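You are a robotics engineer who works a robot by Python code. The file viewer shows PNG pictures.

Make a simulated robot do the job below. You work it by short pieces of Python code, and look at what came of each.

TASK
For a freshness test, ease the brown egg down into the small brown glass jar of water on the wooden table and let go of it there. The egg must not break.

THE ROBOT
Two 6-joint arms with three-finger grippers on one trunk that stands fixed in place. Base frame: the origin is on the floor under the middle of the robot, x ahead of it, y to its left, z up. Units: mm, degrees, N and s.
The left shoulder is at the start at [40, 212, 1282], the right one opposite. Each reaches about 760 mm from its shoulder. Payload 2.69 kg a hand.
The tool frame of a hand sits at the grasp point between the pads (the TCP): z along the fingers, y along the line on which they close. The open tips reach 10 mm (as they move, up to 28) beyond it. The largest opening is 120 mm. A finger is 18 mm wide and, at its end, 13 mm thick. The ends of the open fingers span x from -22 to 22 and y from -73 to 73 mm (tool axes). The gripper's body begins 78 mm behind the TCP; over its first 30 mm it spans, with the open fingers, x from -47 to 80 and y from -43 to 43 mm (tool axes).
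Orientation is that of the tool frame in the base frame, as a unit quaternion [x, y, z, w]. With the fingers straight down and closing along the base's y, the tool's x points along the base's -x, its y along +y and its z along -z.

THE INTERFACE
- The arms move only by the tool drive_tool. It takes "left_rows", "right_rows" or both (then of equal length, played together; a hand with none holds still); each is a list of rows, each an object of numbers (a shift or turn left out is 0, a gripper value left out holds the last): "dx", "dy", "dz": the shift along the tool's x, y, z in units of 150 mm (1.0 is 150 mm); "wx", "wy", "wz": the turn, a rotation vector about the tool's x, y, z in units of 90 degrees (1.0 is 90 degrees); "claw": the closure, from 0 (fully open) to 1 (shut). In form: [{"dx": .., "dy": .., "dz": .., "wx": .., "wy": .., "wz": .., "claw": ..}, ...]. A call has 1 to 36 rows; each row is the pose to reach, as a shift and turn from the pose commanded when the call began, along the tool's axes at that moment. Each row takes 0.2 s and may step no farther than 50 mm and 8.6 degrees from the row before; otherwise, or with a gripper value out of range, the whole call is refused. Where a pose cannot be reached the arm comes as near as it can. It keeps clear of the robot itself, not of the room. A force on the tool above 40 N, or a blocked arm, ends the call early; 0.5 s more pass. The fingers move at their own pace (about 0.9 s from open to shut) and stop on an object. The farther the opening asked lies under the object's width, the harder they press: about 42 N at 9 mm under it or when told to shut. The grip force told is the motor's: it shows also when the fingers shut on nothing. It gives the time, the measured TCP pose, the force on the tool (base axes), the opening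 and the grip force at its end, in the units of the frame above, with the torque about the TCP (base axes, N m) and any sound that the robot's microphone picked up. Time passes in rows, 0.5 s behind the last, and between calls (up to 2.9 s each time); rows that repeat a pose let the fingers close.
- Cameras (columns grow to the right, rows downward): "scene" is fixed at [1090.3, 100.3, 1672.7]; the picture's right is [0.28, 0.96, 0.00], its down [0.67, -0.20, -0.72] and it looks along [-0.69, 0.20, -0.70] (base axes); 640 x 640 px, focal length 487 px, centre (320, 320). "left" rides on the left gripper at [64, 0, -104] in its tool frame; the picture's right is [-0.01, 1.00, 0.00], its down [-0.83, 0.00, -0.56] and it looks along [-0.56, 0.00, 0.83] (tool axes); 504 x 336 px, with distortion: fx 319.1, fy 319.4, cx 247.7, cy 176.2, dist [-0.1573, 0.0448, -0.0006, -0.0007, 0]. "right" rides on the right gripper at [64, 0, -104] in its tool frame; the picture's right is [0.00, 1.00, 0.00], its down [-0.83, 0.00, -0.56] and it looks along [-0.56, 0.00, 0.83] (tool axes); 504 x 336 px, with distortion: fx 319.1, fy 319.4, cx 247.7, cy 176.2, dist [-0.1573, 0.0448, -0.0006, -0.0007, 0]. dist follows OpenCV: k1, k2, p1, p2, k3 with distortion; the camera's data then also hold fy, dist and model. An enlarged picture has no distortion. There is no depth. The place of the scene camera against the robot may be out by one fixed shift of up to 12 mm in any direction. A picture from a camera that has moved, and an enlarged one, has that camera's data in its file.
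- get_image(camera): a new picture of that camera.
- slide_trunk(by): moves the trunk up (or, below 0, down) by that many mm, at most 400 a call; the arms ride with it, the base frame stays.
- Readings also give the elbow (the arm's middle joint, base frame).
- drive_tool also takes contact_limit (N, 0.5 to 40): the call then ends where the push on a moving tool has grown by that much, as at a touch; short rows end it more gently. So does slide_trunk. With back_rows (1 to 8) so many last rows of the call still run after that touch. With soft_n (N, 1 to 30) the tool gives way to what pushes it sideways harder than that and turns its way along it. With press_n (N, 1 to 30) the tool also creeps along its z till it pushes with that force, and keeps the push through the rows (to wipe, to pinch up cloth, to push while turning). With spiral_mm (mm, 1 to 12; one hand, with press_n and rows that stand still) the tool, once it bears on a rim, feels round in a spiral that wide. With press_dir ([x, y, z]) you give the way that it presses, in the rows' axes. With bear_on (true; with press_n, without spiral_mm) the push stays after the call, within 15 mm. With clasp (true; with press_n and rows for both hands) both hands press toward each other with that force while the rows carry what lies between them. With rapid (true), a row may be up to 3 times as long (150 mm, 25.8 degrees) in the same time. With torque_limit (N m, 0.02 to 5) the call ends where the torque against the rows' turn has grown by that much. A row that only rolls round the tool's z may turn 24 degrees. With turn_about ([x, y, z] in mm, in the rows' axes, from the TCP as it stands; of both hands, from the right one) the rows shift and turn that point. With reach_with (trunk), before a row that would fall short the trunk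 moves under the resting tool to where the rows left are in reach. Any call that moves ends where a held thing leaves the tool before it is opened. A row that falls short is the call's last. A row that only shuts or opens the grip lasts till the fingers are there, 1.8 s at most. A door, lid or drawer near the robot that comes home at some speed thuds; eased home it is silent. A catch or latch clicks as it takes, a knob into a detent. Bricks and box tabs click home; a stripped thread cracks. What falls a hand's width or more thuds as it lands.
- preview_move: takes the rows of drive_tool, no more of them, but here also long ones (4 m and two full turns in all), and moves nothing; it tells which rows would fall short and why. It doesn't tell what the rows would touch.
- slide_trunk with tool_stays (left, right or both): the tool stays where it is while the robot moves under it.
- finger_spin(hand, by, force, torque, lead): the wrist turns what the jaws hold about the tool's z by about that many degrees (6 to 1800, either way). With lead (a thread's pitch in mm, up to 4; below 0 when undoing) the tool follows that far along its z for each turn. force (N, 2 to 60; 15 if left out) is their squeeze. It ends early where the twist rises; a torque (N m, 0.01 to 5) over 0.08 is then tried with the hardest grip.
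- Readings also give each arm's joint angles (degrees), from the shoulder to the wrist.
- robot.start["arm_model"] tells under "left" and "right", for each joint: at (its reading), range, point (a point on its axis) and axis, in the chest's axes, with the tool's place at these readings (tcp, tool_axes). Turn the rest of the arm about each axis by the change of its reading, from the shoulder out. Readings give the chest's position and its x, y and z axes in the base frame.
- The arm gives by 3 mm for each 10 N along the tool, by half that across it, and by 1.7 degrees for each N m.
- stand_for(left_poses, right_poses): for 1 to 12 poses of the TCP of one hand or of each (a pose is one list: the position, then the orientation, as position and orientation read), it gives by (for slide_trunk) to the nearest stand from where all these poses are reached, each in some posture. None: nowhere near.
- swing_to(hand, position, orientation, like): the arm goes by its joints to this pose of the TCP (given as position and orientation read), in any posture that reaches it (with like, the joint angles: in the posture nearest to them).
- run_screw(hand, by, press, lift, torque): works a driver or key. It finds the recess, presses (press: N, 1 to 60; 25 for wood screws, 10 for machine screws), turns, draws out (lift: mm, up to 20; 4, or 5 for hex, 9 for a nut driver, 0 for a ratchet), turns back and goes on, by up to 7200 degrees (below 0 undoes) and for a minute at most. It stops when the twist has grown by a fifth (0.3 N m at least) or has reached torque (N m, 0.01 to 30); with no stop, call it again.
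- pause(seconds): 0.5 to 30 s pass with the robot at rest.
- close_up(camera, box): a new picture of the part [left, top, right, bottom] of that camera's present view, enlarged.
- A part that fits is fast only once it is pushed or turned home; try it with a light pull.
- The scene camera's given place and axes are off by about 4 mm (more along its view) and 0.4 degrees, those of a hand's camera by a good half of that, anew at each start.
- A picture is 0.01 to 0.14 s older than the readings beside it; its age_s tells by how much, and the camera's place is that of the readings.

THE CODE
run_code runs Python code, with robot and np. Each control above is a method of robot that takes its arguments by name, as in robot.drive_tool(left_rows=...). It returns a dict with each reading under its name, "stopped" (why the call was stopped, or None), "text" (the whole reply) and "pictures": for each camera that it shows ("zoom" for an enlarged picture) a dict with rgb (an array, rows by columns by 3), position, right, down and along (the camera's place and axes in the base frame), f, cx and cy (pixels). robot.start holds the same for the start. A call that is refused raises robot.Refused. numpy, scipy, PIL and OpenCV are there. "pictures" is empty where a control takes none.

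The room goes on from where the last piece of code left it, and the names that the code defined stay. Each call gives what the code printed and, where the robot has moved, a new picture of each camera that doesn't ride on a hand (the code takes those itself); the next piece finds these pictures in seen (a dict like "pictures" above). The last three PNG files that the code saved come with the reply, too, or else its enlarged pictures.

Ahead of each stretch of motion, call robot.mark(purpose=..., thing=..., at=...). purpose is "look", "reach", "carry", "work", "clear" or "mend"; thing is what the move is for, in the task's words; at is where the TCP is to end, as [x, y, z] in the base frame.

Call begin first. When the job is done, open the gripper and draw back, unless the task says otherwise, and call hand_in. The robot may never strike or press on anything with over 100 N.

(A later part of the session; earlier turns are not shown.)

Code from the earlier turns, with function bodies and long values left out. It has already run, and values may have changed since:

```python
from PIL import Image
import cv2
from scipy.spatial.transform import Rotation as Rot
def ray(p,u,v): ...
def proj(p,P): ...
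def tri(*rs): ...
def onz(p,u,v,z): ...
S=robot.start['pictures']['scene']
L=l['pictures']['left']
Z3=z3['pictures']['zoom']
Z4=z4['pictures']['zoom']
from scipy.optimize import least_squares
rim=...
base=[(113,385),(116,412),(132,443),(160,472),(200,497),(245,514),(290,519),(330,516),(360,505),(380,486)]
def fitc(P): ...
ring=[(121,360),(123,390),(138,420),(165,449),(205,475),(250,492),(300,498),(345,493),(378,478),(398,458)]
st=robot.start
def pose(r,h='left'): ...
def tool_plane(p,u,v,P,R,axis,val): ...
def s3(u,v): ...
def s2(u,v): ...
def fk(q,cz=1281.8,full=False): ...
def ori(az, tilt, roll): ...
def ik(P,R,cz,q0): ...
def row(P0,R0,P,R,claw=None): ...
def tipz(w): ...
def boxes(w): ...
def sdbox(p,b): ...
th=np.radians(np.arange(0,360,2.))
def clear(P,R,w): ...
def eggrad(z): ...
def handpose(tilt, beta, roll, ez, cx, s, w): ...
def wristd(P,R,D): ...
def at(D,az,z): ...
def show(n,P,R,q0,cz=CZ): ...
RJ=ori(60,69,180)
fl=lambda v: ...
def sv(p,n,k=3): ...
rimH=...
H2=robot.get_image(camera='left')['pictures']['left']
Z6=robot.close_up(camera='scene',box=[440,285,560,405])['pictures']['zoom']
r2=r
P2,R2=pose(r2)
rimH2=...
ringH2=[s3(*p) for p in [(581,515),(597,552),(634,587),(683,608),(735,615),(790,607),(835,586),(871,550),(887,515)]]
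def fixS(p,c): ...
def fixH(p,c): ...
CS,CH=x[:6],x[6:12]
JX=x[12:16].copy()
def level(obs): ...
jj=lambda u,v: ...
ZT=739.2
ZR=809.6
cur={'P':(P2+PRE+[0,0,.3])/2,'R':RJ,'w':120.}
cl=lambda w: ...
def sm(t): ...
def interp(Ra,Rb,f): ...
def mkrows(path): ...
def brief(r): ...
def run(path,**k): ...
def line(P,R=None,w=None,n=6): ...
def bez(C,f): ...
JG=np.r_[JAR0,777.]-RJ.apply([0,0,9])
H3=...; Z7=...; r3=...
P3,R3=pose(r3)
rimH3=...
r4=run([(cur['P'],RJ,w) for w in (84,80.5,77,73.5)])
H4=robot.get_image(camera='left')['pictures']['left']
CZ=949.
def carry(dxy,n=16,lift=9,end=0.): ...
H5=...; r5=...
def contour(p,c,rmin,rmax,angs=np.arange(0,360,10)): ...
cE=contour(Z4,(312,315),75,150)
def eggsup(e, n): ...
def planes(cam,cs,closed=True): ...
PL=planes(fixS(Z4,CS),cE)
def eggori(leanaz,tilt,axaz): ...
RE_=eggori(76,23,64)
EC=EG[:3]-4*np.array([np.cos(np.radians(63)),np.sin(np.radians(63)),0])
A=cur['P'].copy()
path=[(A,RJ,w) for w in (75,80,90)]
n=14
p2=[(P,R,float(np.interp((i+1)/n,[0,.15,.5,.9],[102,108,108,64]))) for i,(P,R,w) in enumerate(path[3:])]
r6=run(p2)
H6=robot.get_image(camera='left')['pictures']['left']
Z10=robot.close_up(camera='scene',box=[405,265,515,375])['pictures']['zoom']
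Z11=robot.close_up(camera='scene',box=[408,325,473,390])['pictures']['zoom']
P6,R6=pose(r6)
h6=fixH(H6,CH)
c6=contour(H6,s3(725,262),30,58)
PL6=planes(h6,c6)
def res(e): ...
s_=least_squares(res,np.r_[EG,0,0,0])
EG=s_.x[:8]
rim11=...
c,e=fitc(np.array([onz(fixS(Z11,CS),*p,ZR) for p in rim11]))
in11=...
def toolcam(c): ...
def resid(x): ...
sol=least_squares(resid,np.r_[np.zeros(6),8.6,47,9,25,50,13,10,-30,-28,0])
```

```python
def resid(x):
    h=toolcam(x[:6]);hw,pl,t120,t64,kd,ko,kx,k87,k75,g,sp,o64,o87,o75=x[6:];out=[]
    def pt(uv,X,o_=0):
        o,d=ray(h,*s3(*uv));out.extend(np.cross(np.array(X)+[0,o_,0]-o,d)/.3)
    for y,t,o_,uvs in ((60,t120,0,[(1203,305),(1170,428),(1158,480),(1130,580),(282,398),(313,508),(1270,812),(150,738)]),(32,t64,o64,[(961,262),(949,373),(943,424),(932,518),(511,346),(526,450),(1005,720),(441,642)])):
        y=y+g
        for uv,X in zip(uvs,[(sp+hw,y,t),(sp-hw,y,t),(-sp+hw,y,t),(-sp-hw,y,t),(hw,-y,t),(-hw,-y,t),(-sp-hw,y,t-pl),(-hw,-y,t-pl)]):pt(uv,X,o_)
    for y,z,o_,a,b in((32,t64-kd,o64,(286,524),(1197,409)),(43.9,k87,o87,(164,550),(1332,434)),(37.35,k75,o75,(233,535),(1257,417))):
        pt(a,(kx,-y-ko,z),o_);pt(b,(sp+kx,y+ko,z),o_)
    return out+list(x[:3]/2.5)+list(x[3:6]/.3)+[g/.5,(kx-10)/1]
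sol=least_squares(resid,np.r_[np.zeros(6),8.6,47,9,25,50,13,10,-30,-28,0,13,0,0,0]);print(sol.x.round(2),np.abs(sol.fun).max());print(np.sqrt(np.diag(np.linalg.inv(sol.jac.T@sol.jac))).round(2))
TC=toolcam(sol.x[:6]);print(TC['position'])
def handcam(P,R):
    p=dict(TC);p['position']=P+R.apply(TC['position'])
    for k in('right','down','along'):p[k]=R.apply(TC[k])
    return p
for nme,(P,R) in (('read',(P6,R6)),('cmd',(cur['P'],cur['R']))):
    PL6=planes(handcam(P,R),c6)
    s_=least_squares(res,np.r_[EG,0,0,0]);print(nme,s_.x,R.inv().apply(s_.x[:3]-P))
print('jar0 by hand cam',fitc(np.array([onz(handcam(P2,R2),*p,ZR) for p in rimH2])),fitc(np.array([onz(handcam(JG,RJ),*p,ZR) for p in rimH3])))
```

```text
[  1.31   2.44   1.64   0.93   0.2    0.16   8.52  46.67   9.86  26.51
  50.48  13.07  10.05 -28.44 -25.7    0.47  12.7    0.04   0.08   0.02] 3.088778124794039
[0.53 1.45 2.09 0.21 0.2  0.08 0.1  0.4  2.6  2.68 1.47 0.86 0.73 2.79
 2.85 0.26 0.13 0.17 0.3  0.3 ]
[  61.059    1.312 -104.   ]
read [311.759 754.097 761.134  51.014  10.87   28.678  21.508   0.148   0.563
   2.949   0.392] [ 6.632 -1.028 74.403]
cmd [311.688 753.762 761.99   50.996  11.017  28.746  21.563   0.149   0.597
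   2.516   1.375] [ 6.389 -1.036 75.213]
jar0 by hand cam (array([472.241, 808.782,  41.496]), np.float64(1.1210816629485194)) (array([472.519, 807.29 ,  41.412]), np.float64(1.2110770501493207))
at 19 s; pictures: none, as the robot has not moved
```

```python
r1P,r1R=np.array([440.1,750.6,1157.9]),Rot.from_quat([0.712,0.413,0.492,-0.284])
poses={'1':(r1P,r1R),'2':(P2,R2),'3':(P3,R3),'6':(P6,R6)}
def nrm(p,pts_):
    return np.array([ray({**p,'position':np.zeros(3),'right':np.eye(3)[0],'down':np.eye(3)[1],'along':np.eye(3)[2]},*u)[1] for u in pts_])
def dirs(cam,N):return N@np.array([cam['right'],cam['down'],cam['along']])
def circ(cam,N,c,z,r):
    d=dirs(cam,N);X=cam['position']+d*((z-cam['position'][2])/d[:,2])[:,None];return np.linalg.norm(X[:,:2]-c,axis=1)-r
def eggres(cam,N,e):
    d=dirs(cam,N);n=np.cross(d,np.roll(d,-1,0)-np.roll(d,1,0));n/=np.linalg.norm(n,axis=1)[:,None];n*=-np.sign(n@d.mean(0))[:,None]
    return np.array([eggsup(e,k)-k@cam['position'] for k in n])
N={'rim':nrm(Z3,rim),'ring':nrm(Z3,ring),'base':nrm(Z3,base),'h1':nrm(L,rimH),'h2':nrm(L,rimH2),'h3':nrm(L,rimH3),'ring2':nrm(L,ringH2),'eS':nrm(Z4,cE),'eH':nrm(L,c6),
'f120':nrm(L,[s3(*p) for p in[(1203,305),(1170,428),(1158,480),(1130,580),(282,398),(313,508)]]),'f64':nrm(L,[s3(*p) for p in[(961,262),(949,373),(943,424),(932,518),(511,346),(526,450),(286,524),(1197,409)]]),
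'f87':nrm(L,[s3(164,550),s3(1332,434)]),'z6':nrm(Z6,[s2(*p) for p in[(683,378),(633,427),(490,249),(531,665)]]),'z7':nrm(Z7,[s2(612,427),s2(670,781)])}
def ba(x):
    global TC
    cs=x[:6];TC=toolcam(x[6:12]);jx,jy,jz,jr,zr,rr,zt,rb=x[12:20];e=x[20:28];hw,sp,t0,kd,ko,kx,g,sc=x[28:36];out=[];ps={}
    for i,(k,(P,R)) in enumerate(poses.items()):
        d=x[36+6*i:42+6*i];ps[k]=(P+d[:3],Rot.from_rotvec(np.radians(d[3:]))*R);out+=[d[:3]/.6,d[3:]/.15]
    c=np.array([jx,jy]);s=fixS(S,cs);hc={k:handcam(*v) for k,v in ps.items()}
    out+=[circ(s,N['rim'],c,jz,jr)/.4,circ(s,N['ring'],c,zr,rr)/.5,circ(s,N['base'],c,zt,rb)/.5,circ(hc['1'],N['h1'],c,jz,jr+.7)/1.5,circ(hc['2'],N['h2'],c,jz,jr+.2)/.5,circ(hc['3'],N['h3'],c,jz,jr+.2)/.5,circ(hc['2'],N['ring2'],c,zr,rr+.3)/.6]
    out+=[eggres(s,N['eS'],e)/.5,eggres(hc['6'],N['eH'],e)/.5,[(eggsup(e,np.array([0,0,-1.]))+zt)/.4]]
    def pp(cam,N_,X,sg):return (np.cross(np.array(X)-cam['position'],dirs(cam,N_))/sg).ravel()
    tz=lambda w:t0+(tipz(w)-10)*sc
    tips=lambda w:[(a,b*(w/2+g),tz(w)) for a,b in((sp+hw,1),(sp-hw,1),(-sp+hw,1),(-sp-hw,1),(hw,-1),(-hw,-1))]
    kn=lambda w:[(kx,-w/2-ko,tz(w)-kd),(sp+kx,w/2+ko,tz(w)-kd)]
    out+=[pp(TC,N['f120'],tips(120),.4),pp(TC,N['f64'],tips(64)+kn(64),.4),pp(TC,N['f87'],kn(87.8),.4),pp(s,N['z6'],ps['2'][0]+ps['2'][1].apply(tips(120)[4:]+kn(120)),.4),pp(s,N['z7'],ps['3'][0]+ps['3'][1].apply(kn(87.8)),.4)]
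    out+=[(cs[:3]-CS[:3])/4,(cs[3:]-CS[3:])/.2,x[6:9]/2.5,x[9:12]/.3,[g/.5,(kx-10)/1,(t0-9.3)/1.]]
    return np.concatenate(out)
sol=least_squares(ba,np.r_[CS,np.zeros(6),JX,748.5,35.5,739,34.3,EG,8.5,12.7,9,50,13,10,0,1,np.zeros(24)]);x=sol.x
sd=np.sqrt(np.diag(np.linalg.inv(sol.jac.T@sol.jac)))
for nme,a_,b_ in(('scene',0,6),('hand',6,12),('jar',12,20),('egg',20,28),('finger',28,36),('noise',36,60)):print(nme,x[a_:b_].round(2),'sd',sd[a_:b_].round(1))
print(np.abs(sol.fun).max(),np.std(sol.fun));ba(x);CS=x[:6].copy();EG=x[20:28].copy();ZR=x[14];ZT=x[18];XB=x.copy()
P6t,R6t=P6+x[54:57],Rot.from_rotvec(np.radians(x[57:60]))*R6
print('egg in tool',R6t.inv().apply(EG[:3]-P6t),TC['position'],P6t-cur['P'])
c,e=fitc(np.array([onz(fixS(Z11,CS),*p,ZR) for p in rim11]));JN=np.r_[c[:2],ZR];print('jar now',JN,c[2])
```

```text
scene [-1.79 12.27  3.87 -0.03 -0.27  0.04] sd [2.7 2.7 3.  0.1 0.1 0.1]
hand [ 1.4   0.58  0.56 -0.05  0.18  0.03] sd [0.4 0.5 0.7 0.1 0.1 0.1]
jar [470.64 806.65 810.03  40.47 748.73  35.43 739.13  34.29] sd [0.5 0.7 0.6 0.1 0.8 0.3 0.9 0.4]
egg [311.65 752.75 761.5   51.28  10.31  28.67  21.5    0.15] sd [0.6 0.7 0.8 1.1 1.7 0.2 0.1 0. ]
finger [ 8.81 12.94  9.08 51.11 12.54 11.08  0.33  1.03] sd [0.1 0.2 0.8 0.5 0.3 0.3 0.2 0. ]
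noise [-0.02  0.46  0.07  0.18  0.01  0.02 -0.3   0.21 -0.03 -0.09  0.06 -0.03
 -0.07 -0.39 -0.11 -0.14 -0.06 -0.02  0.4  -0.33  0.06 -0.02 -0.03 -0.01] sd [0.6 0.6 0.6 0.1 0.1 0.1 0.4 0.4 0.4 0.1 0.1 0.1 0.4 0.4 0.4 0.1 0.1 0.1
 0.5 0.5 0.5 0.1 0.1 0.1]
2.0538282682329623 0.5136819815645295
egg in tool [ 5.704 -1.111 73.688] [  63.206    1.401 -103.857] [ 0.471  0.286 -1.541]
jar now [421.955 615.389 810.03 ] 40.66012113860929
at 19 s; pictures: none, as the robot has not moved
```

```python
eax=lambda e:np.array([np.cos(np.radians(e[4]))*np.cos(np.radians(e[3])),np.cos(np.radians(e[4]))*np.sin(np.radians(e[3])),np.sin(np.radians(e[4]))])
EC=EG[:3]-3.5*eax(EG);print(EC)
def eggori2(leanaz,tilt,off=0):
    z=ori(leanaz,tilt,0).apply([0,0,1]);a=eax(EG+np.array([0,0,0,off,0,0,0,0]))
    y=np.cross(z,a);y/=np.linalg.norm(y);return Rot.from_matrix(np.c_[np.cross(y,z),y,z])
q6=np.array(r6['left_joint angles'])
for la in (58,64,70):
    for tl in (23,25,27):
        R=eggori2(la,tl,2);show('%d %d yz %.2f'%(la,tl,R.apply([0,1,0])[2]),EC-R.apply([0,0,18.5]),R,q6,CZ)
```

```text
[309.495 750.061 760.873]
58 23 yz -0.03 [  42.   75.    0.   48.   45.  -89. -172.] 0.0 elbow [111. 496. 911.] wrist [260. 671. 981.]
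58 25 yz -0.04 [  30.   79.    0.   53.   55.  -84. -166.] 0.0 elbow [ 90. 501. 917.] wrist [256. 665. 977.]
58 27 yz -0.04 [   7.   90.    0.   57.   75.  -71. -158.] 0.0 elbow [ 67. 506. 952.] wrist [252. 658. 974.]
64 23 yz -0.07 [  44.   73.    0.   48.   41.  -90. -172.] 0.2 elbow [118. 494. 908.] wrist [268. 666. 981.]
64 25 yz -0.08 [  34.   77.    0.   53.   48.  -87. -167.] 0.0 elbow [100. 498. 910.] wrist [265. 659. 977.]
64 27 yz -0.09 [  23.   82.    0.   58.   57.  -81. -161.] 0.0 elbow [ 81. 503. 922.] wrist [262. 653. 974.]
70 23 yz -0.11 [  45.   72.    0.   49.   36.  -92. -172.] 1.4 elbow [124. 491. 905.] wrist [277. 661. 980.]
70 25 yz -0.12 [  39.   74.    0.   53.   41.  -90. -168.] 0.0 elbow [112. 495. 904.] wrist [275. 655. 977.]
70 27 yz -0.13 [  30.   78.    0.   57.   47.  -87. -163.] 0.0 elbow [ 95. 499. 909.] wrist [272. 648. 974.]
at 19 s; pictures: none, as the robot has not moved
```

```python
RG=eggori2(59,24.5,3);PG=EC-RG.apply([0,0,20.5])-np.array([.3,.2,-1.0])
show('grasp',PG,RG,q6,CZ)
corn=np.array([(a,b,27.8) for a in(-22,22) for b in(26,39)]);print('lowest',(PG+RG.apply(corn))[:,2].min()-1)
path=line(PG,RG,n=7)
path=[(P,R,w) for (P,R,_),w in zip(path,(64,64,64,60,60,56,52))]
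pv=robot.preview_move(left_rows=mkrows(path))['text'];print(pv)
if 'every row' in pv:
    robot.mark(purpose='reach',thing='brown egg',at=fl(PG))
    r7=run(path)
    H7=robot.get_image(camera='left')['pictures']['left'];sv(H7,'h7')
    Z12=robot.close_up(camera='scene',box=[425,280,505,360])['pictures']['zoom'];sv(Z12,'z12',2)
```

```text
grasp [  33.   78.    0.   52.   52.  -86. -166.] 0.0 elbow [ 95. 500. 915.] wrist [258. 664. 981.]
lowest 743.7887392835108
every row is in reach
t 20.7 stopped None P [305.  743.4 778.2] err [ 0.2  0.8 -2.3] [ 0.09  0.1  -0.16] F [0.0, -0.6, -0.7] T [0.02, 0.01, 0.02] open 51.5 grip 0.2 q [32.0, 78.6, 0.0, 52.4, 53.1, -85.3, -166.1] chest 949.0
at 21 s; pictures: scene, h7.png, z12.png
```

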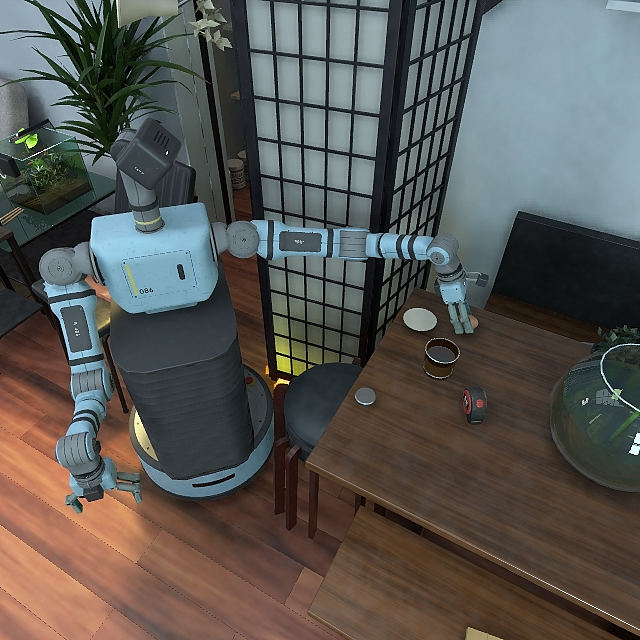

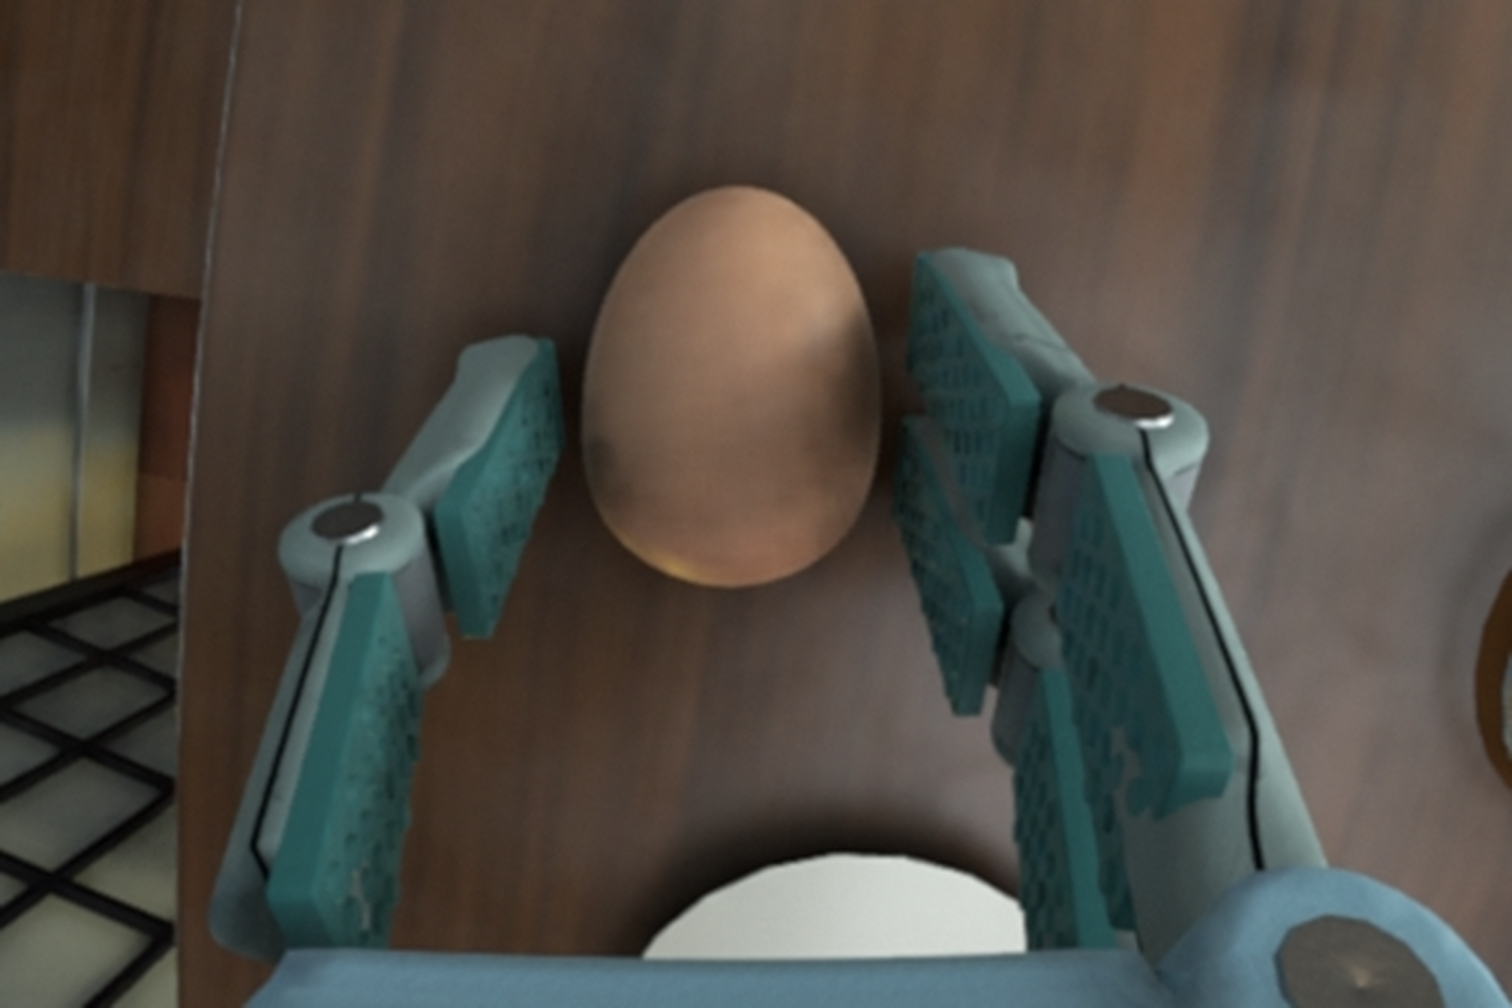

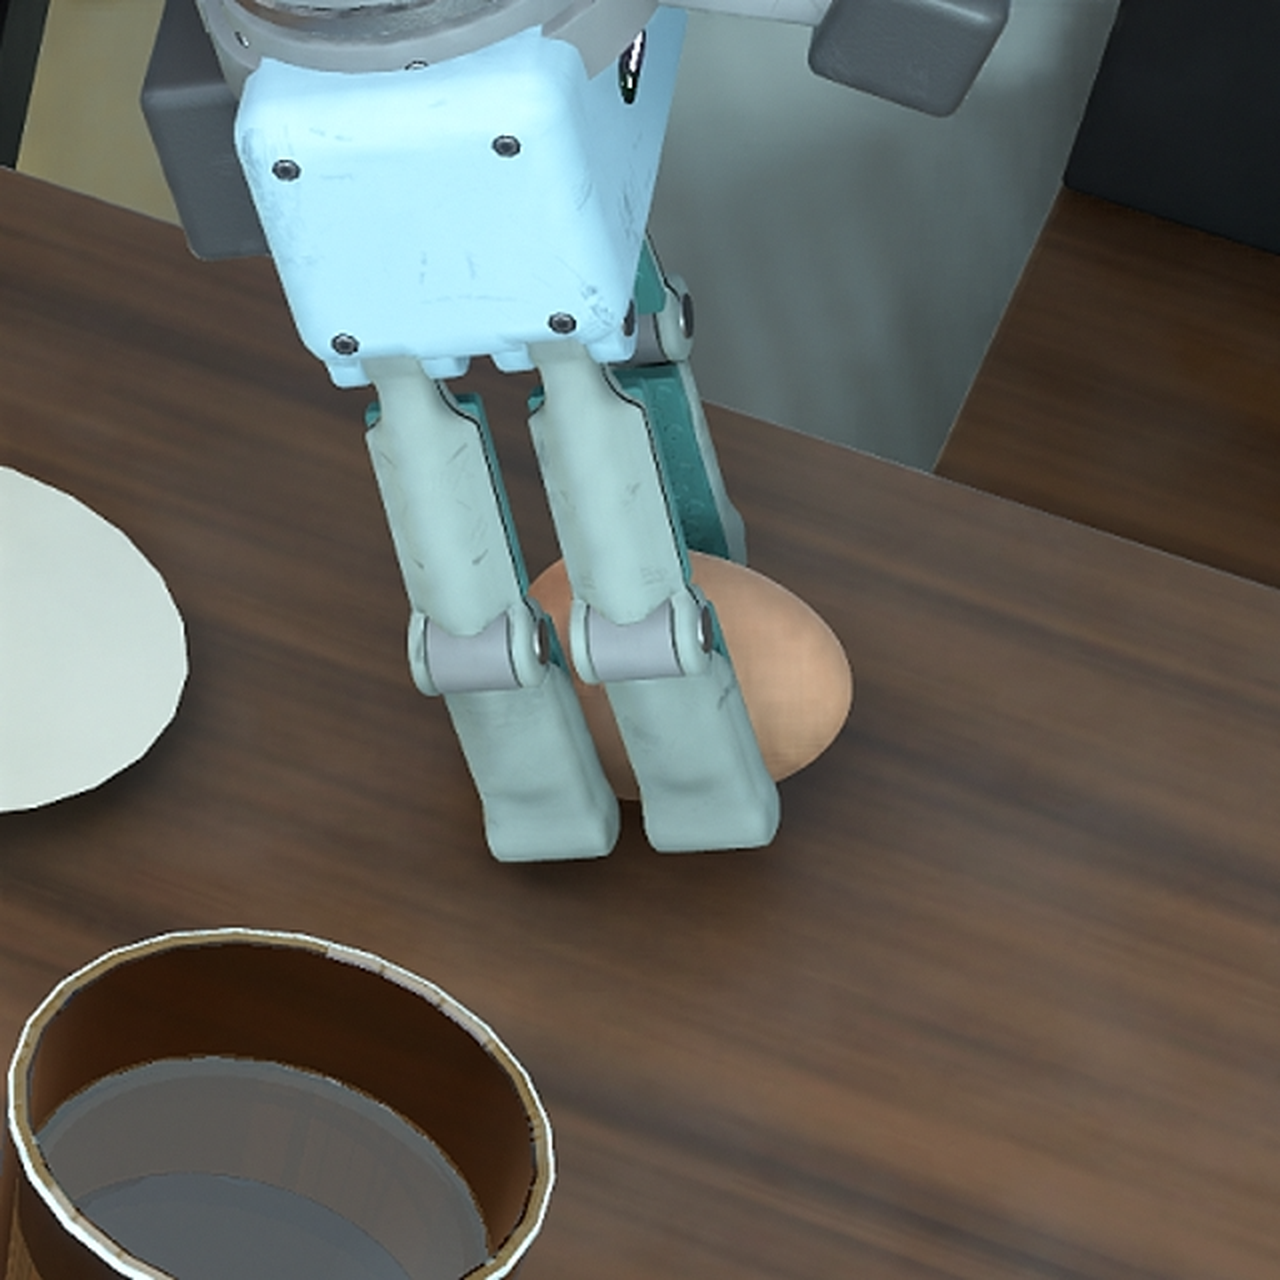

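```python
def eggfit(pts3,x0=(3,0,20,0,14),pitch=14):
    Nn=nrm(L,[s3(*p) for p in pts3])
    s=least_squares(lambda v:np.r_[eggres(TC,Nn,np.r_[v,EG[5:]]),.03*(v[4]-pitch)],x0);e=np.r_[s.x,EG[5:]]
    print('egg in tool',s.x.round(1),'widest',(e[:3]-4.1*eax(e)).round(1),'res',np.abs(s.fun).max().round(2));return e
eggfit([(740,184),(690,198),(645,238),(610,298),(590,360),(582,430),(590,495),(620,547),(670,578),(730,589),(790,576),(838,542),(869,490),(881,420),(873,345),(853,283),(820,227),(782,195)])
r8=run([(cur['P'],RG,w) for w in (47.4,44.2,41)])
H8=robot.get_image(camera='left')['pictures']['left'];sv(H8,'h8')
```

```text
egg in tool [ 3.2  0.2 20.7  3.9 18. ] widest [-0.7 -0.1 19.4] res 0.59
t 21.8 stopped None P [304.5 742.3 779.6] err [-0.3 -0.3 -0.9] [ 0.09  0.1  -0.16] F [-0.2, 0.5, 0.3] T [0.03, 0.02, -0.01] open 42.5 grip 3.7 q [31.8, 78.8, 0.0, 52.5, 53.4, -85.3, -166.0] chest 949.0
at 22 s; pictures: scene, h8.png
```

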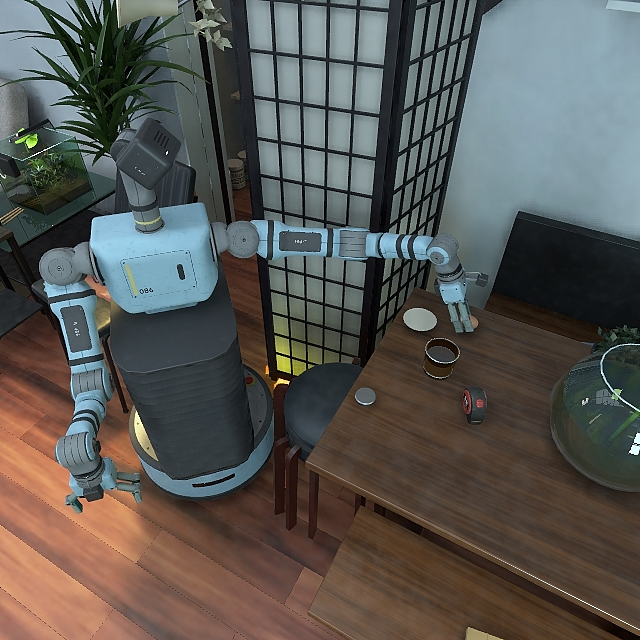

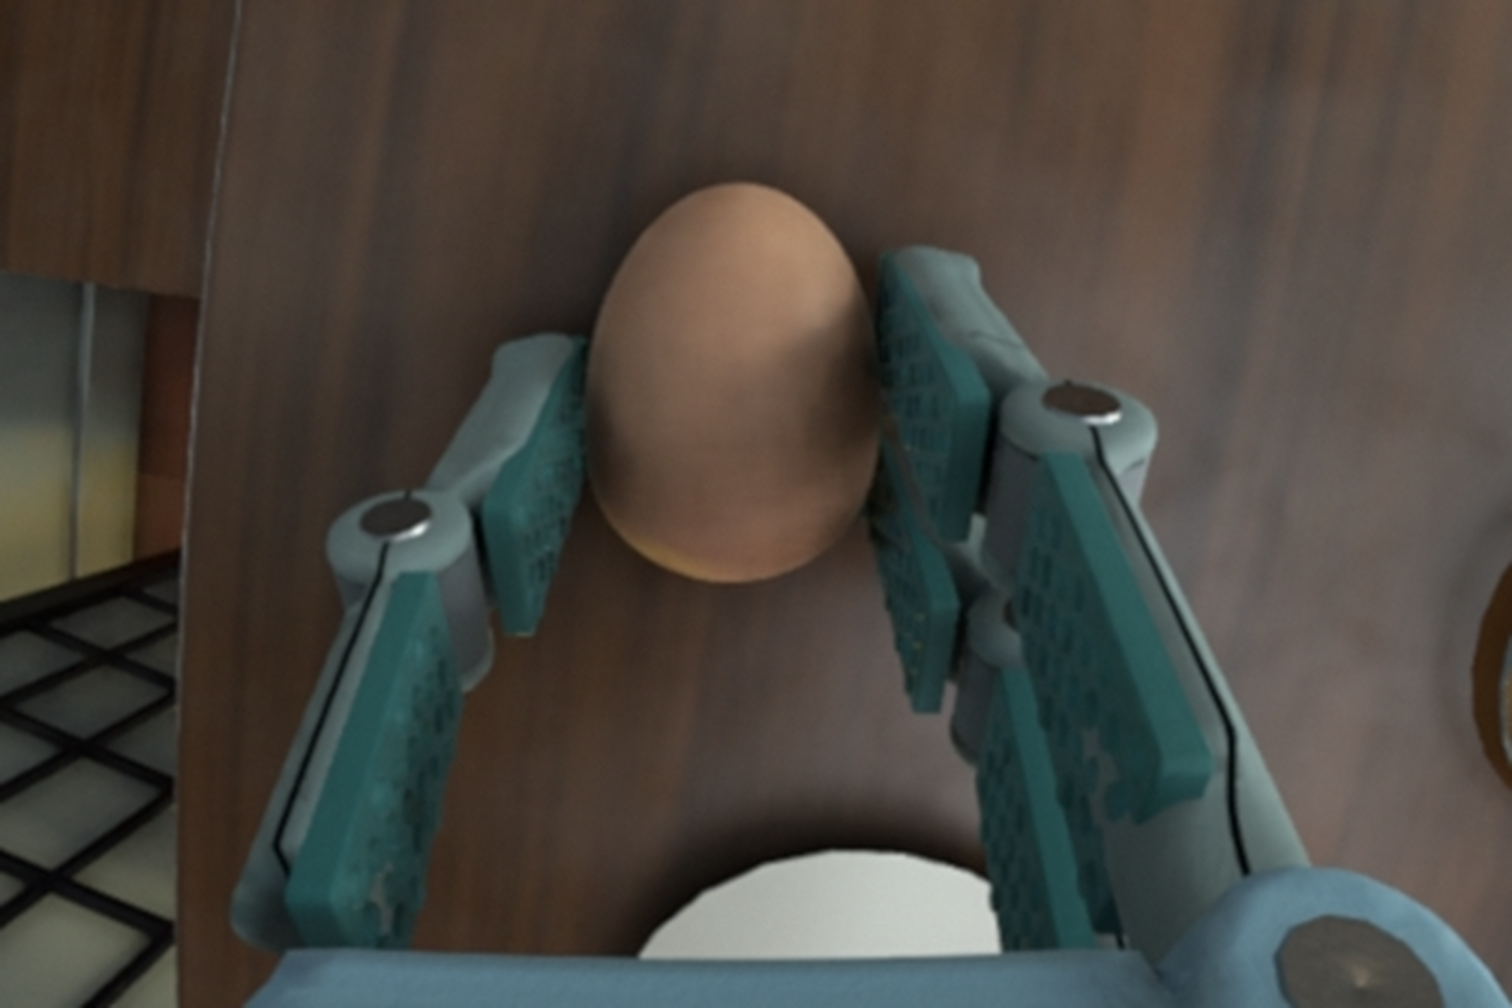

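```python
ET=eggfit([(741,181),(692,195),(647,236),(613,296),(593,358),(585,427),(593,492),(623,543),(673,573),(733,583),(792,571),(840,538),(871,487),(883,418),(875,343),(855,281),(822,225),(784,192)])
ET[3:5]=[3,15]
RI,RO,TP=37.4,40.5,0.082
JP=np.concatenate([np.c_[(r+TP*z)*np.cos(th),(r+TP*z)*np.sin(th),np.full(len(th),z)] for z in np.arange(0,-62,-1.5) for r in (RI,RO)])
fb=[s2(*p) for p in [(430,595),(480,568),(560,555),(650,567),(730,598),(800,645),(848,705)]]
print('floor',least_squares(lambda v:[np.linalg.norm(onz(fixS(Z11,CS),*p,v[0])[:2]-JN[:2])-v[1] for p in fb],[750,32]).x)
def eggpts(e):
    a=eax(e);u=np.cross(a,[0,1,0]);u/=np.linalg.norm(u);v=np.cross(a,u);t=np.cos(np.linspace(0,np.pi,70))[:,None];ph=np.linspace(0,2*np.pi,110,endpoint=False)[None]
    r=e[6]*np.sqrt(1-t*t)*(1-e[7]*t)
    return (e[:3]+(e[5]*t+0*ph)[...,None]*a+(r*np.cos(ph))[...,None]*u+(r*np.sin(ph))[...,None]*v).reshape(-1,3)
def wallgap(X):
    m=X[:,2]<0;return (RI+TP*X[m,2]-np.hypot(X[m,0],X[m,1])).min() if m.any() else 99
def clear2(P,R,w):
    p=R.inv().apply(JP-P);b=boxes(w);t=tipz(w)-.4
    def kn(y,hx):
        a=np.hypot(p[:,1]-y,p[:,2]-(t-51))-7.5;c=np.abs(p[:,0])-hx
        return (np.hypot(np.maximum(a,0),np.maximum(c,0))+np.minimum(np.maximum(a,c),0)).min()
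    return np.array([sdbox(p,b[0]).min(),kn(-w/2-12.7,10),min(sdbox(p,b[1]).min(),sdbox(p,b[2]).min())])
from scipy.optimize import brentq
PSI=47.;U=np.array([np.cos(np.radians(PSI)),np.sin(np.radians(PSI)),0]);V=np.cross([0,0,1],U)
EP=eggpts(ET);EW=ET[:3]-4.1*eax(ET)
for tht in (30,34,38,42):
    R=ori(PSI,tht,90);X=R.apply(EP-EW)
    for ez in (1,-1,-3,-5):
        best=max((brentq(lambda u:wallgap(X+u*U+v*V+[0,0,ez])-.5,2,25),v) for v in (-5,-4,-3,-2,-1,0))
        E=best[0]*U+best[1]*V+[0,0,ez];print(tht,ez,np.round(best,1),clear2(E-R.apply(EW),R,42.5).round(1))
```

```text
egg in tool [ 3.4  0.5 21.7  3.7 18.3] widest [-0.5  0.2 20.4] res 0.67
floor [764.144  31.374]
30 1 [14.6 -4. ] [ 8.6 14.4  5. ]
30 -1 [14.4 -4. ] [ 7.5 12.4  3. ]
30 -3 [14.2 -4. ] [ 6.5 10.4  1. ]
30 -5 [14. -4.] [ 5.4  8.4 -0.7]
34 1 [14.4 -4. ] [ 6.9 10.8  6.5]
34 -1 [14.2 -4. ] [5.6 8.7 4.5]
34 -3 [14. -4.] [4.4 6.8 2.5]
34 -5 [13.8 -4. ] [3.2 4.7 0.5]
38 1 [14.2 -4. ] [4.9 7.  8. ]
38 -1 [14. -4.] [3.5 5.  6. ]
38 -3 [13.8 -4. ] [2.2 3.  4. ]
38 -5 [13.6 -4. ] [1. 1. 2.]
42 1 [14.2 -5. ] [2.5 3.2 9.5]
42 -1 [14. -5.] [1.1 1.2 7.5]
42 -3 [13.8 -5. ] [-0.  -0.8  5.5]
42 -5 [13.6 -5. ] [-1.3 -2.7  3.5]
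at 22 s; pictures: none, as the robot has not moved
```

```python
RH=ori(PSI,34,90)
EH=14.1*U-3.7*V+[0,0,-2]
PH=JN+EH-RH.apply(EW)
PA=PH+[0,0,16]-4*U
A=cur['P']+[0,0,8]
n=19;cp=[]
for i in range(1,n+1):
    f=sm(i/n);cp.append((bez([A,A+[5,-5,95],A+[45,-50,125],PA+[-25,15,60],PA],f),interp(RG,RH,f),None))
q=np.array(r8['left_joint angles']);ok=True
for P,R,_ in cp:
    X=P-JN+R.apply(EP[::7]);de=np.hypot(np.hypot(X[:,0],X[:,1])-39,np.maximum(X[:,2],0)).min()-1.5
    c=min(clear2(P-JN,R,42.5).min(),de);q=show(str(P.round(0))+' clr %.1f'%c,P,R,q,CZ);ok&=c>5
pv=robot.preview_move(left_rows=mkrows([(A,RG,None)]+cp))['text'];print(pv,ok)
if ok and 'every row' in pv:
    robot.mark(purpose='carry',thing='brown egg',at=fl(PH))
    r=run(line(A,n=2))
    Hl=robot.get_image(camera='left')['pictures']['left'];sv(Hl,'hl')
    an=np.array([70,80,90,100,110,250,260,270,280,290])
    sh=np.array(contour(Hl,s3(736,385),50,80,an))-np.array(contour(H8,s3(736,385),50,80,an));print('shift px',sh.mean(0))
    if np.abs(sh.mean(0)).max()<1.5 and r['left_finger_force']>2.5 and not r['stopped']:
        r9=run(cp)
        H9=robot.get_image(camera='left')['pictures']['left'];sv(H9,'h9')
        Z13=robot.close_up(camera='scene',box=[388,295,478,385])['pictures']['zoom'];sv(Z13,'z13',2)
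```

```text
[305. 742. 792.] clr 94.4 [  38.   78.    0.   52.   49.  -89. -167.] 0.0 elbow [100. 499. 916.] wrist [257. 664. 992.]
[306. 742. 800.] clr 92.4 [  41.   77.    0.   52.   47.  -90. -166.] 0.0 elbow [104. 498. 918.] wrist [ 257.  664. 1000.]
[307. 740. 812.] clr 90.0 [  46.   76.    0.   51.   44.  -93. -165.] 0.0 elbow [109. 497. 920.] wrist [ 257.  663. 1012.]
[310. 737. 827.] clr 86.4 [  51.   75.    0.   51.   40.  -96. -162.] 0.0 elbow [117. 496. 923.] wrist [ 257.  661. 1027.]
[314. 733. 843.] clr 81.1 [  57.   73.    0.   52.   36.  -99. -159.] 0.0 elbow [125. 494. 926.] wrist [ 259.  656. 1042.]
[320. 726. 858.] clr 74.3 [  61.   72.    0.   53.   32. -102. -154.] 0.0 elbow [133. 491. 929.] wrist [ 262.  650. 1056.]
[328. 716. 871.] clr 69.1 [  64.   70.    0.   54.   30. -104. -148.] 0.0 elbow [140. 489. 931.] wrist [ 267.  641. 1069.]
[337. 705. 881.] clr 66.1 [  66.   69.    0.   57.   29. -107. -140.] 0.0 elbow [146. 487. 931.] wrist [ 273.  629. 1078.]
[348. 692. 888.] clr 64.9 [  66.   68.    0.   61.   30. -108. -131.] 0.0 elbow [151. 484. 929.] wrist [ 280.  616. 1084.]
[360. 679. 892.] clr 56.6 [  64.   67.    0.   64.   30. -109. -121.] 0.0 elbow [155. 482. 924.] wrist [ 289.  601. 1085.]
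[371. 665. 892.] clr 47.1 [  62.   66.    0.   68.   32. -110. -111.] 0.0 elbow [158. 481. 918.] wrist [ 298.  585. 1084.]
[383. 651. 888.] clr 38.6 [  60.   65.    0.   72.   33. -110. -101.] 0.0 elbow [160. 479. 911.] wrist [ 306.  571. 1078.]
[393. 640. 882.] clr 29.8 [  57.   64.    0.   75.   34. -110.  -92.] 0.0 elbow [161. 477. 904.] wrist [ 315.  557. 1071.]
[403. 630. 874.] clr 22.2 [  54.   64.    0.   78.   35. -109.  -83.] 0.0 elbow [161. 475. 896.] wrist [ 322.  545. 1061.]
[410. 622. 865.] clr 14.7 [  52.   63.    0.   80.   35. -107.  -76.] 0.0 elbow [161. 474. 889.] wrist [ 328.  536. 1050.]
[416. 617. 856.] clr 12.8 [  50.   63.    0.   81.   35. -106.  -70.] 0.0 elbow [160. 473. 883.] wrist [ 333.  530. 1040.]
[420. 614. 848.] clr 9.0 [  48.   62.    0.   82.   35. -105.  -65.] 0.0 elbow [159. 472. 878.] wrist [ 336.  525. 1032.]
[422. 613. 843.] clr 7.1 [  46.   62.    0.   83.   35. -104.  -63.] 0.0 elbow [158. 472. 875.] wrist [ 338.  523. 1026.]
[423. 612. 841.] clr 6.6 [  46.   62.    0.   83.   35. -104.  -62.] 0.0 elbow [158. 472. 874.] wrist [ 339.  522. 1024.]
every row is in reach True
t 22.7 stopped None P [305.2 741.6 787.3] err [ 0.4 -1.  -1.2] [ 0.09  0.06 -0.01] F [-0.5, 0.2, -0.2] T [-0.06, -0.01, 0.0] open 42.5 grip 3.7 q [35.3, 78.1, 0.0, 52.2, 50.7, -87.3, -167.1] chest 949.0
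shift px [0.   0.01]
t 26.9 stopped None P [422.7 611.7 840.2] err [-0.4 -0.3 -0.8] [-0.06 -0.13  0.13] F [-0.2, 0.2, -0.4] T [0.03, 0.01, -0.03] open 42.5 grip 4.0 q [45.1, 62.4, 0.0, 83.3, 35.7, -103.1, -60.9] chest 949.0
at 27 s; pictures: scene, hl.png, h9.png, z13.png
```

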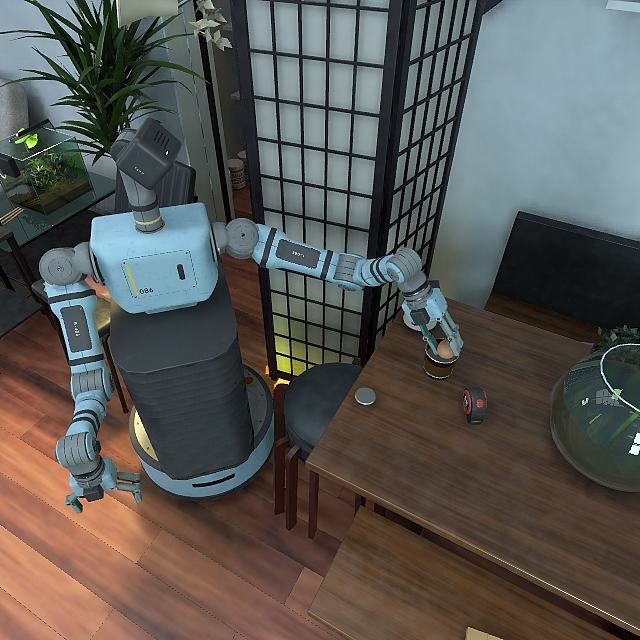

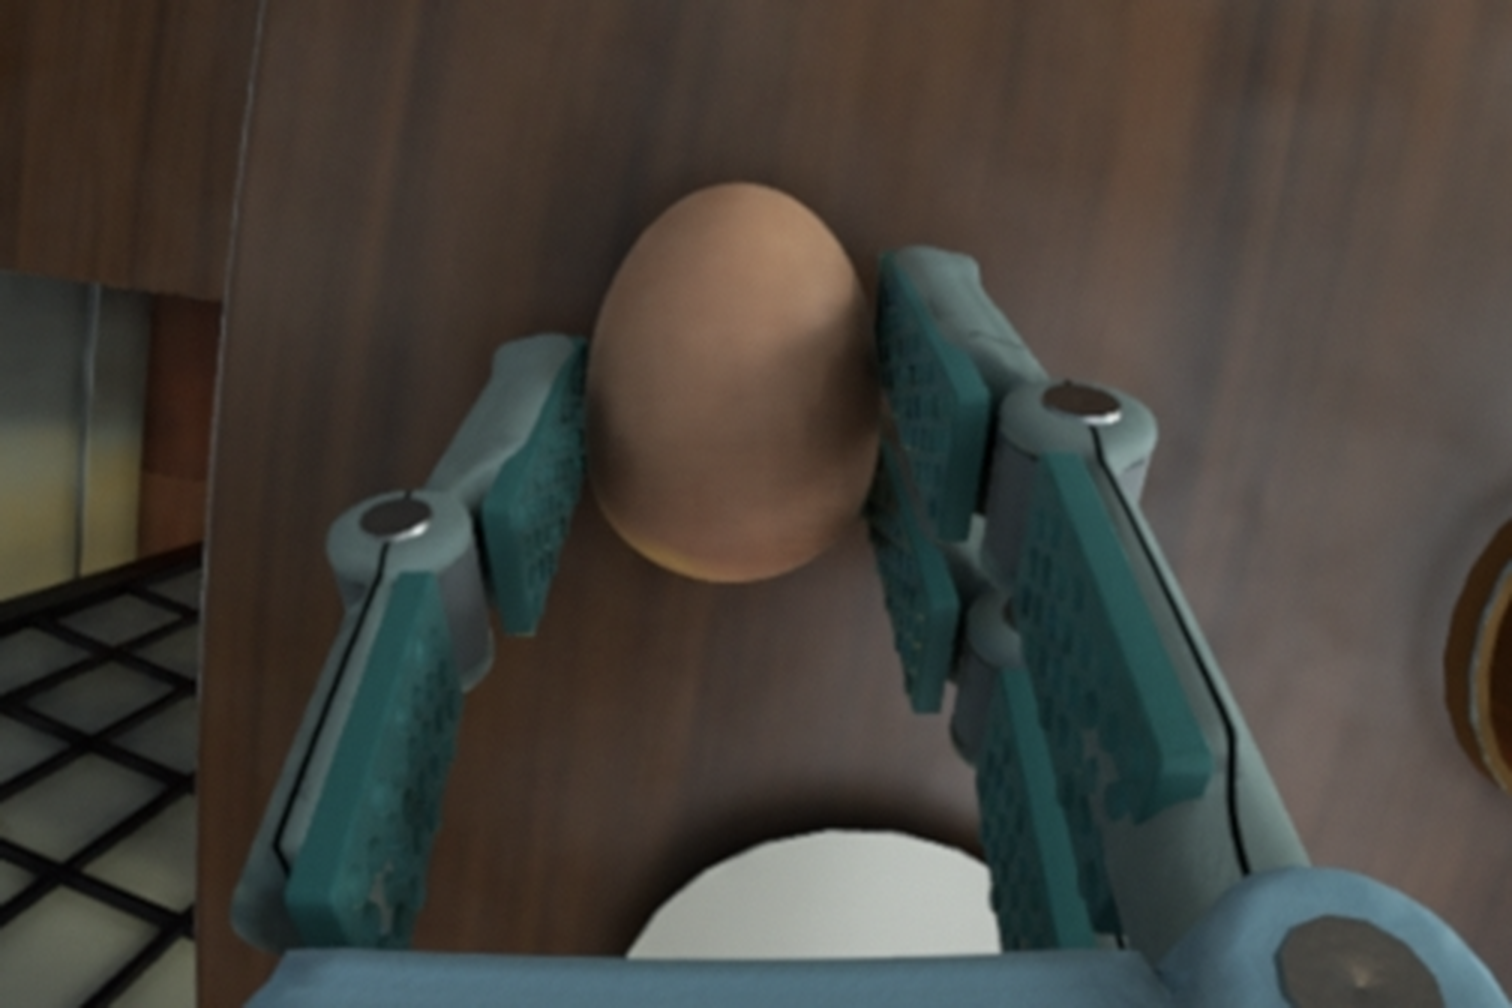

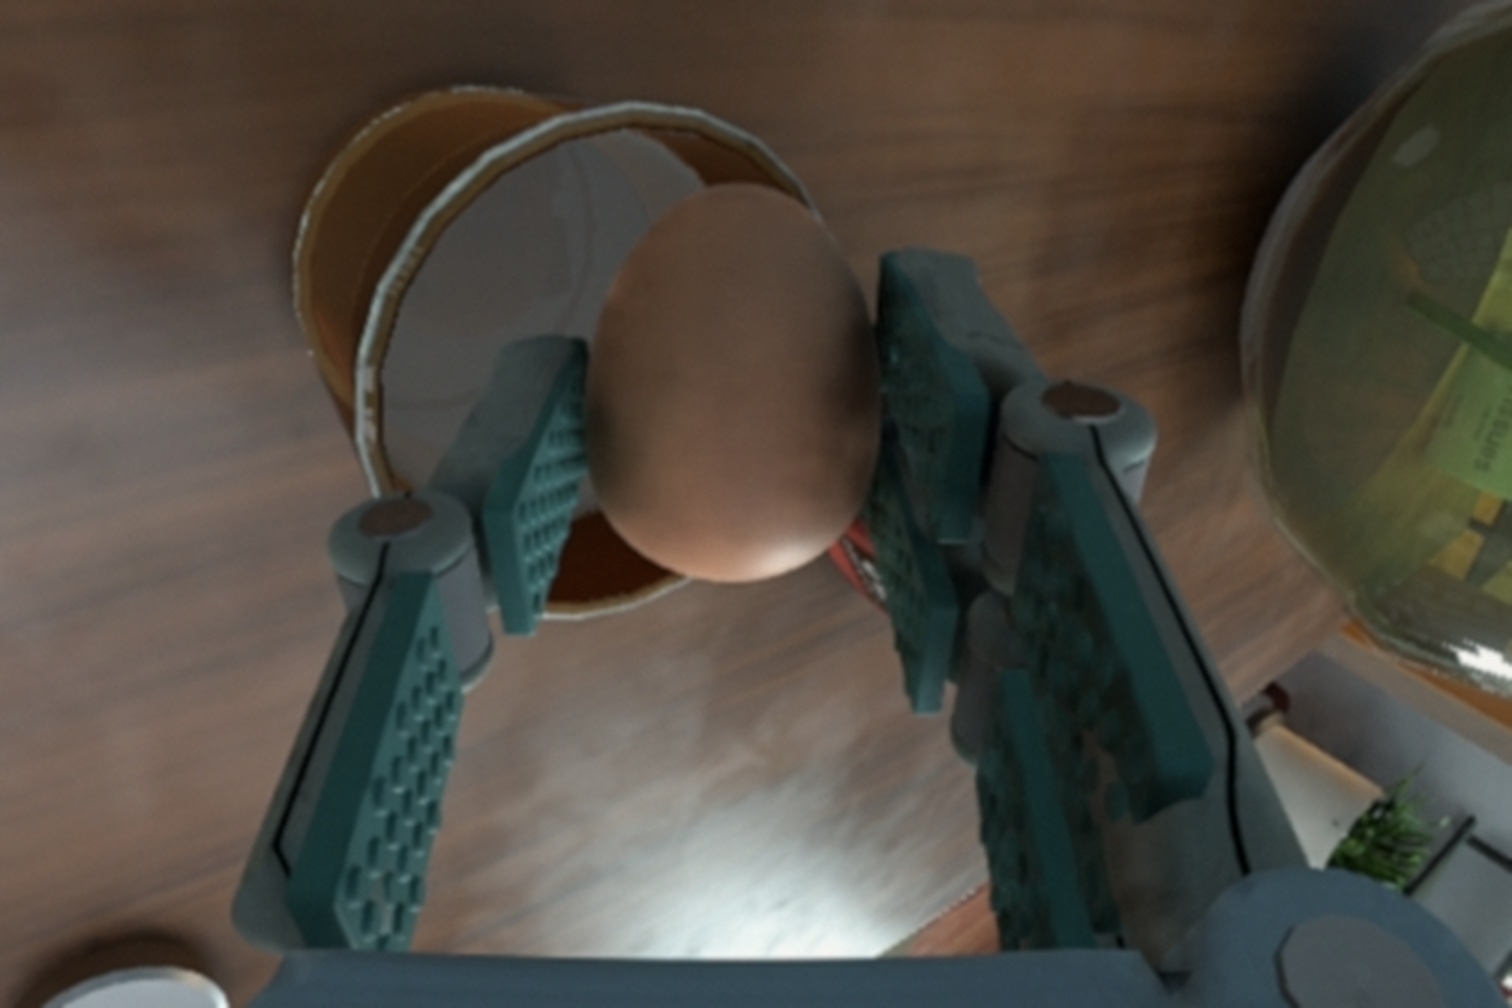

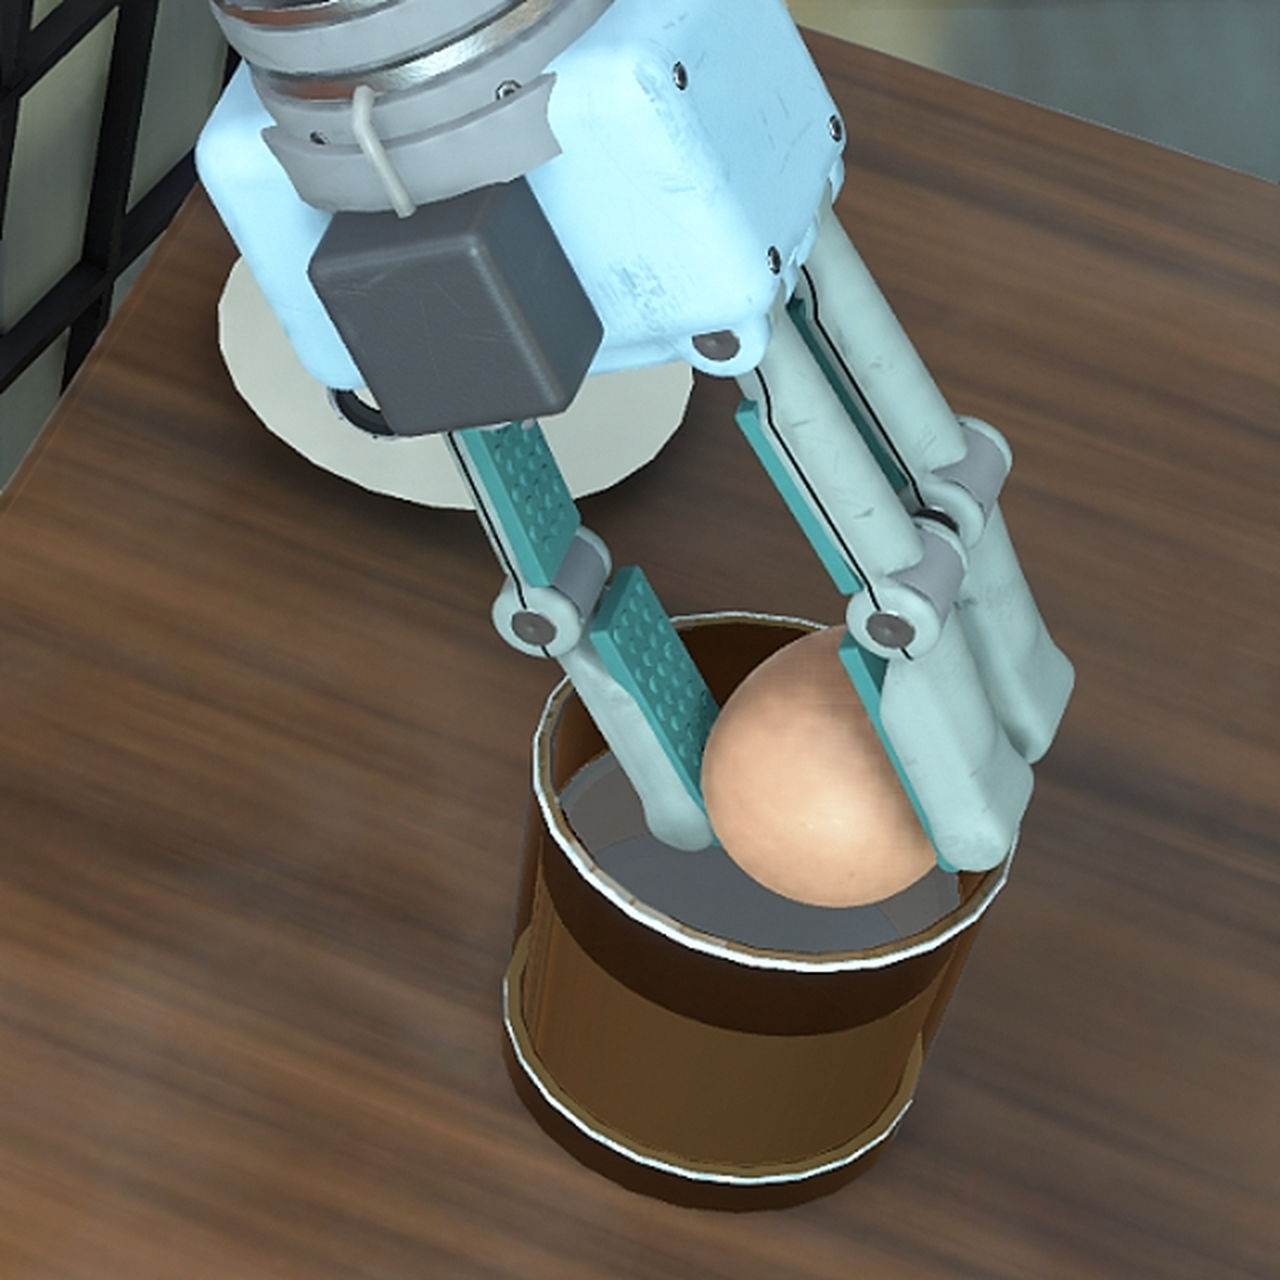

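```python
hw,sp,t0,kd,ko,kx,g,sc=XB[28:36]
tzf=lambda w:t0+(tipz(w)-10)*sc
def locate(rimpts,Zp,kn,w,R,J=None):
    J=JN if J is None else J
    Nr=nrm(L,[s3(*p) for p in rimpts]);s=fixS(Zp,CS);Nk=nrm(Zp,[s2(*p) for p in kn])
    K=np.array([(-kx,-w/2-ko,tzf(w)-kd),(-sp-kx,w/2+ko,tzf(w)-kd)])
    def res(d):
        P=cur['P']+d
        return np.r_[circ(handcam(P,R),Nr,J[:2],J[2],40.7),2*np.cross(P+R.apply(K)-s['position'],dirs(s,Nk)).ravel()]
    o=least_squares(res,np.zeros(3));print('hand offset',o.x.round(2),'u,v',o.x@U,o.x@V,'res',o.fun.round(1));return o.x
rim9=[(371,495),(355,430),(357,357),(377,283),(415,217),(482,155),(556,115),(630,100),(700,110),(762,143),(805,188),(822,218),(685,586),(640,607),(580,619)]
OFF=locate(rim9,Z13,[(534,627),(890,630)],42.5,RH)
def overlay(p,sets,name,k):
    im=cv2.resize(p['rgb'],None,fx=k,fy=k,interpolation=cv2.INTER_CUBIC)
    for X,col in sets:
        for u,v in proj(p,X):cv2.circle(im,(int((u+.5)*k),int((v+.5)*k)),2,col,-1)
    Image.fromarray(im).save(name+'.png')
eS=[s2(*p) for p in [(830,628),(790,641),(750,668),(720,706),(704,750),(703,795),(718,842),(750,880),(795,903),(840,908),(885,899),(920,878)]]
PLs=planes(fixS(Z13,CS),eS,False);Pt=cur['P']+OFF
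N8=nrm(L,[s3(*p) for p in [(741,181),(692,195),(647,236),(613,296),(593,358),(585,427),(593,492),(623,543),(673,573),(733,583),(792,571),(840,538),(871,487),(883,418),(875,343),(855,281),(822,225),(784,192)]])
o=least_squares(lambda v:np.r_[eggres(TC,N8,np.r_[v,EG[5:]]),[eggsup(np.r_[v,EG[5:]],RH.inv().apply(n))+n@Pt-d for n,d in PLs]],ET[:5]);print(o.x,np.abs(o.fun).max())
```

```text
hand offset [-1.3   1.21 -0.77] u,v -0.0001619636450249948 1.7744381027217309 res [-0.5 -0.4 -0.2  0.2  0.4  0.2  0.3  0.4  0.2  0.1  0.2  0.3  0.6  0.4
 -0.2 -0.1  0.   0.1  0.9  0.2 -0.6]
[ 2.745  0.269 21.956  5.052  9.672] 0.8495571505153734
at 27 s; pictures: none, as the robot has not moved
```

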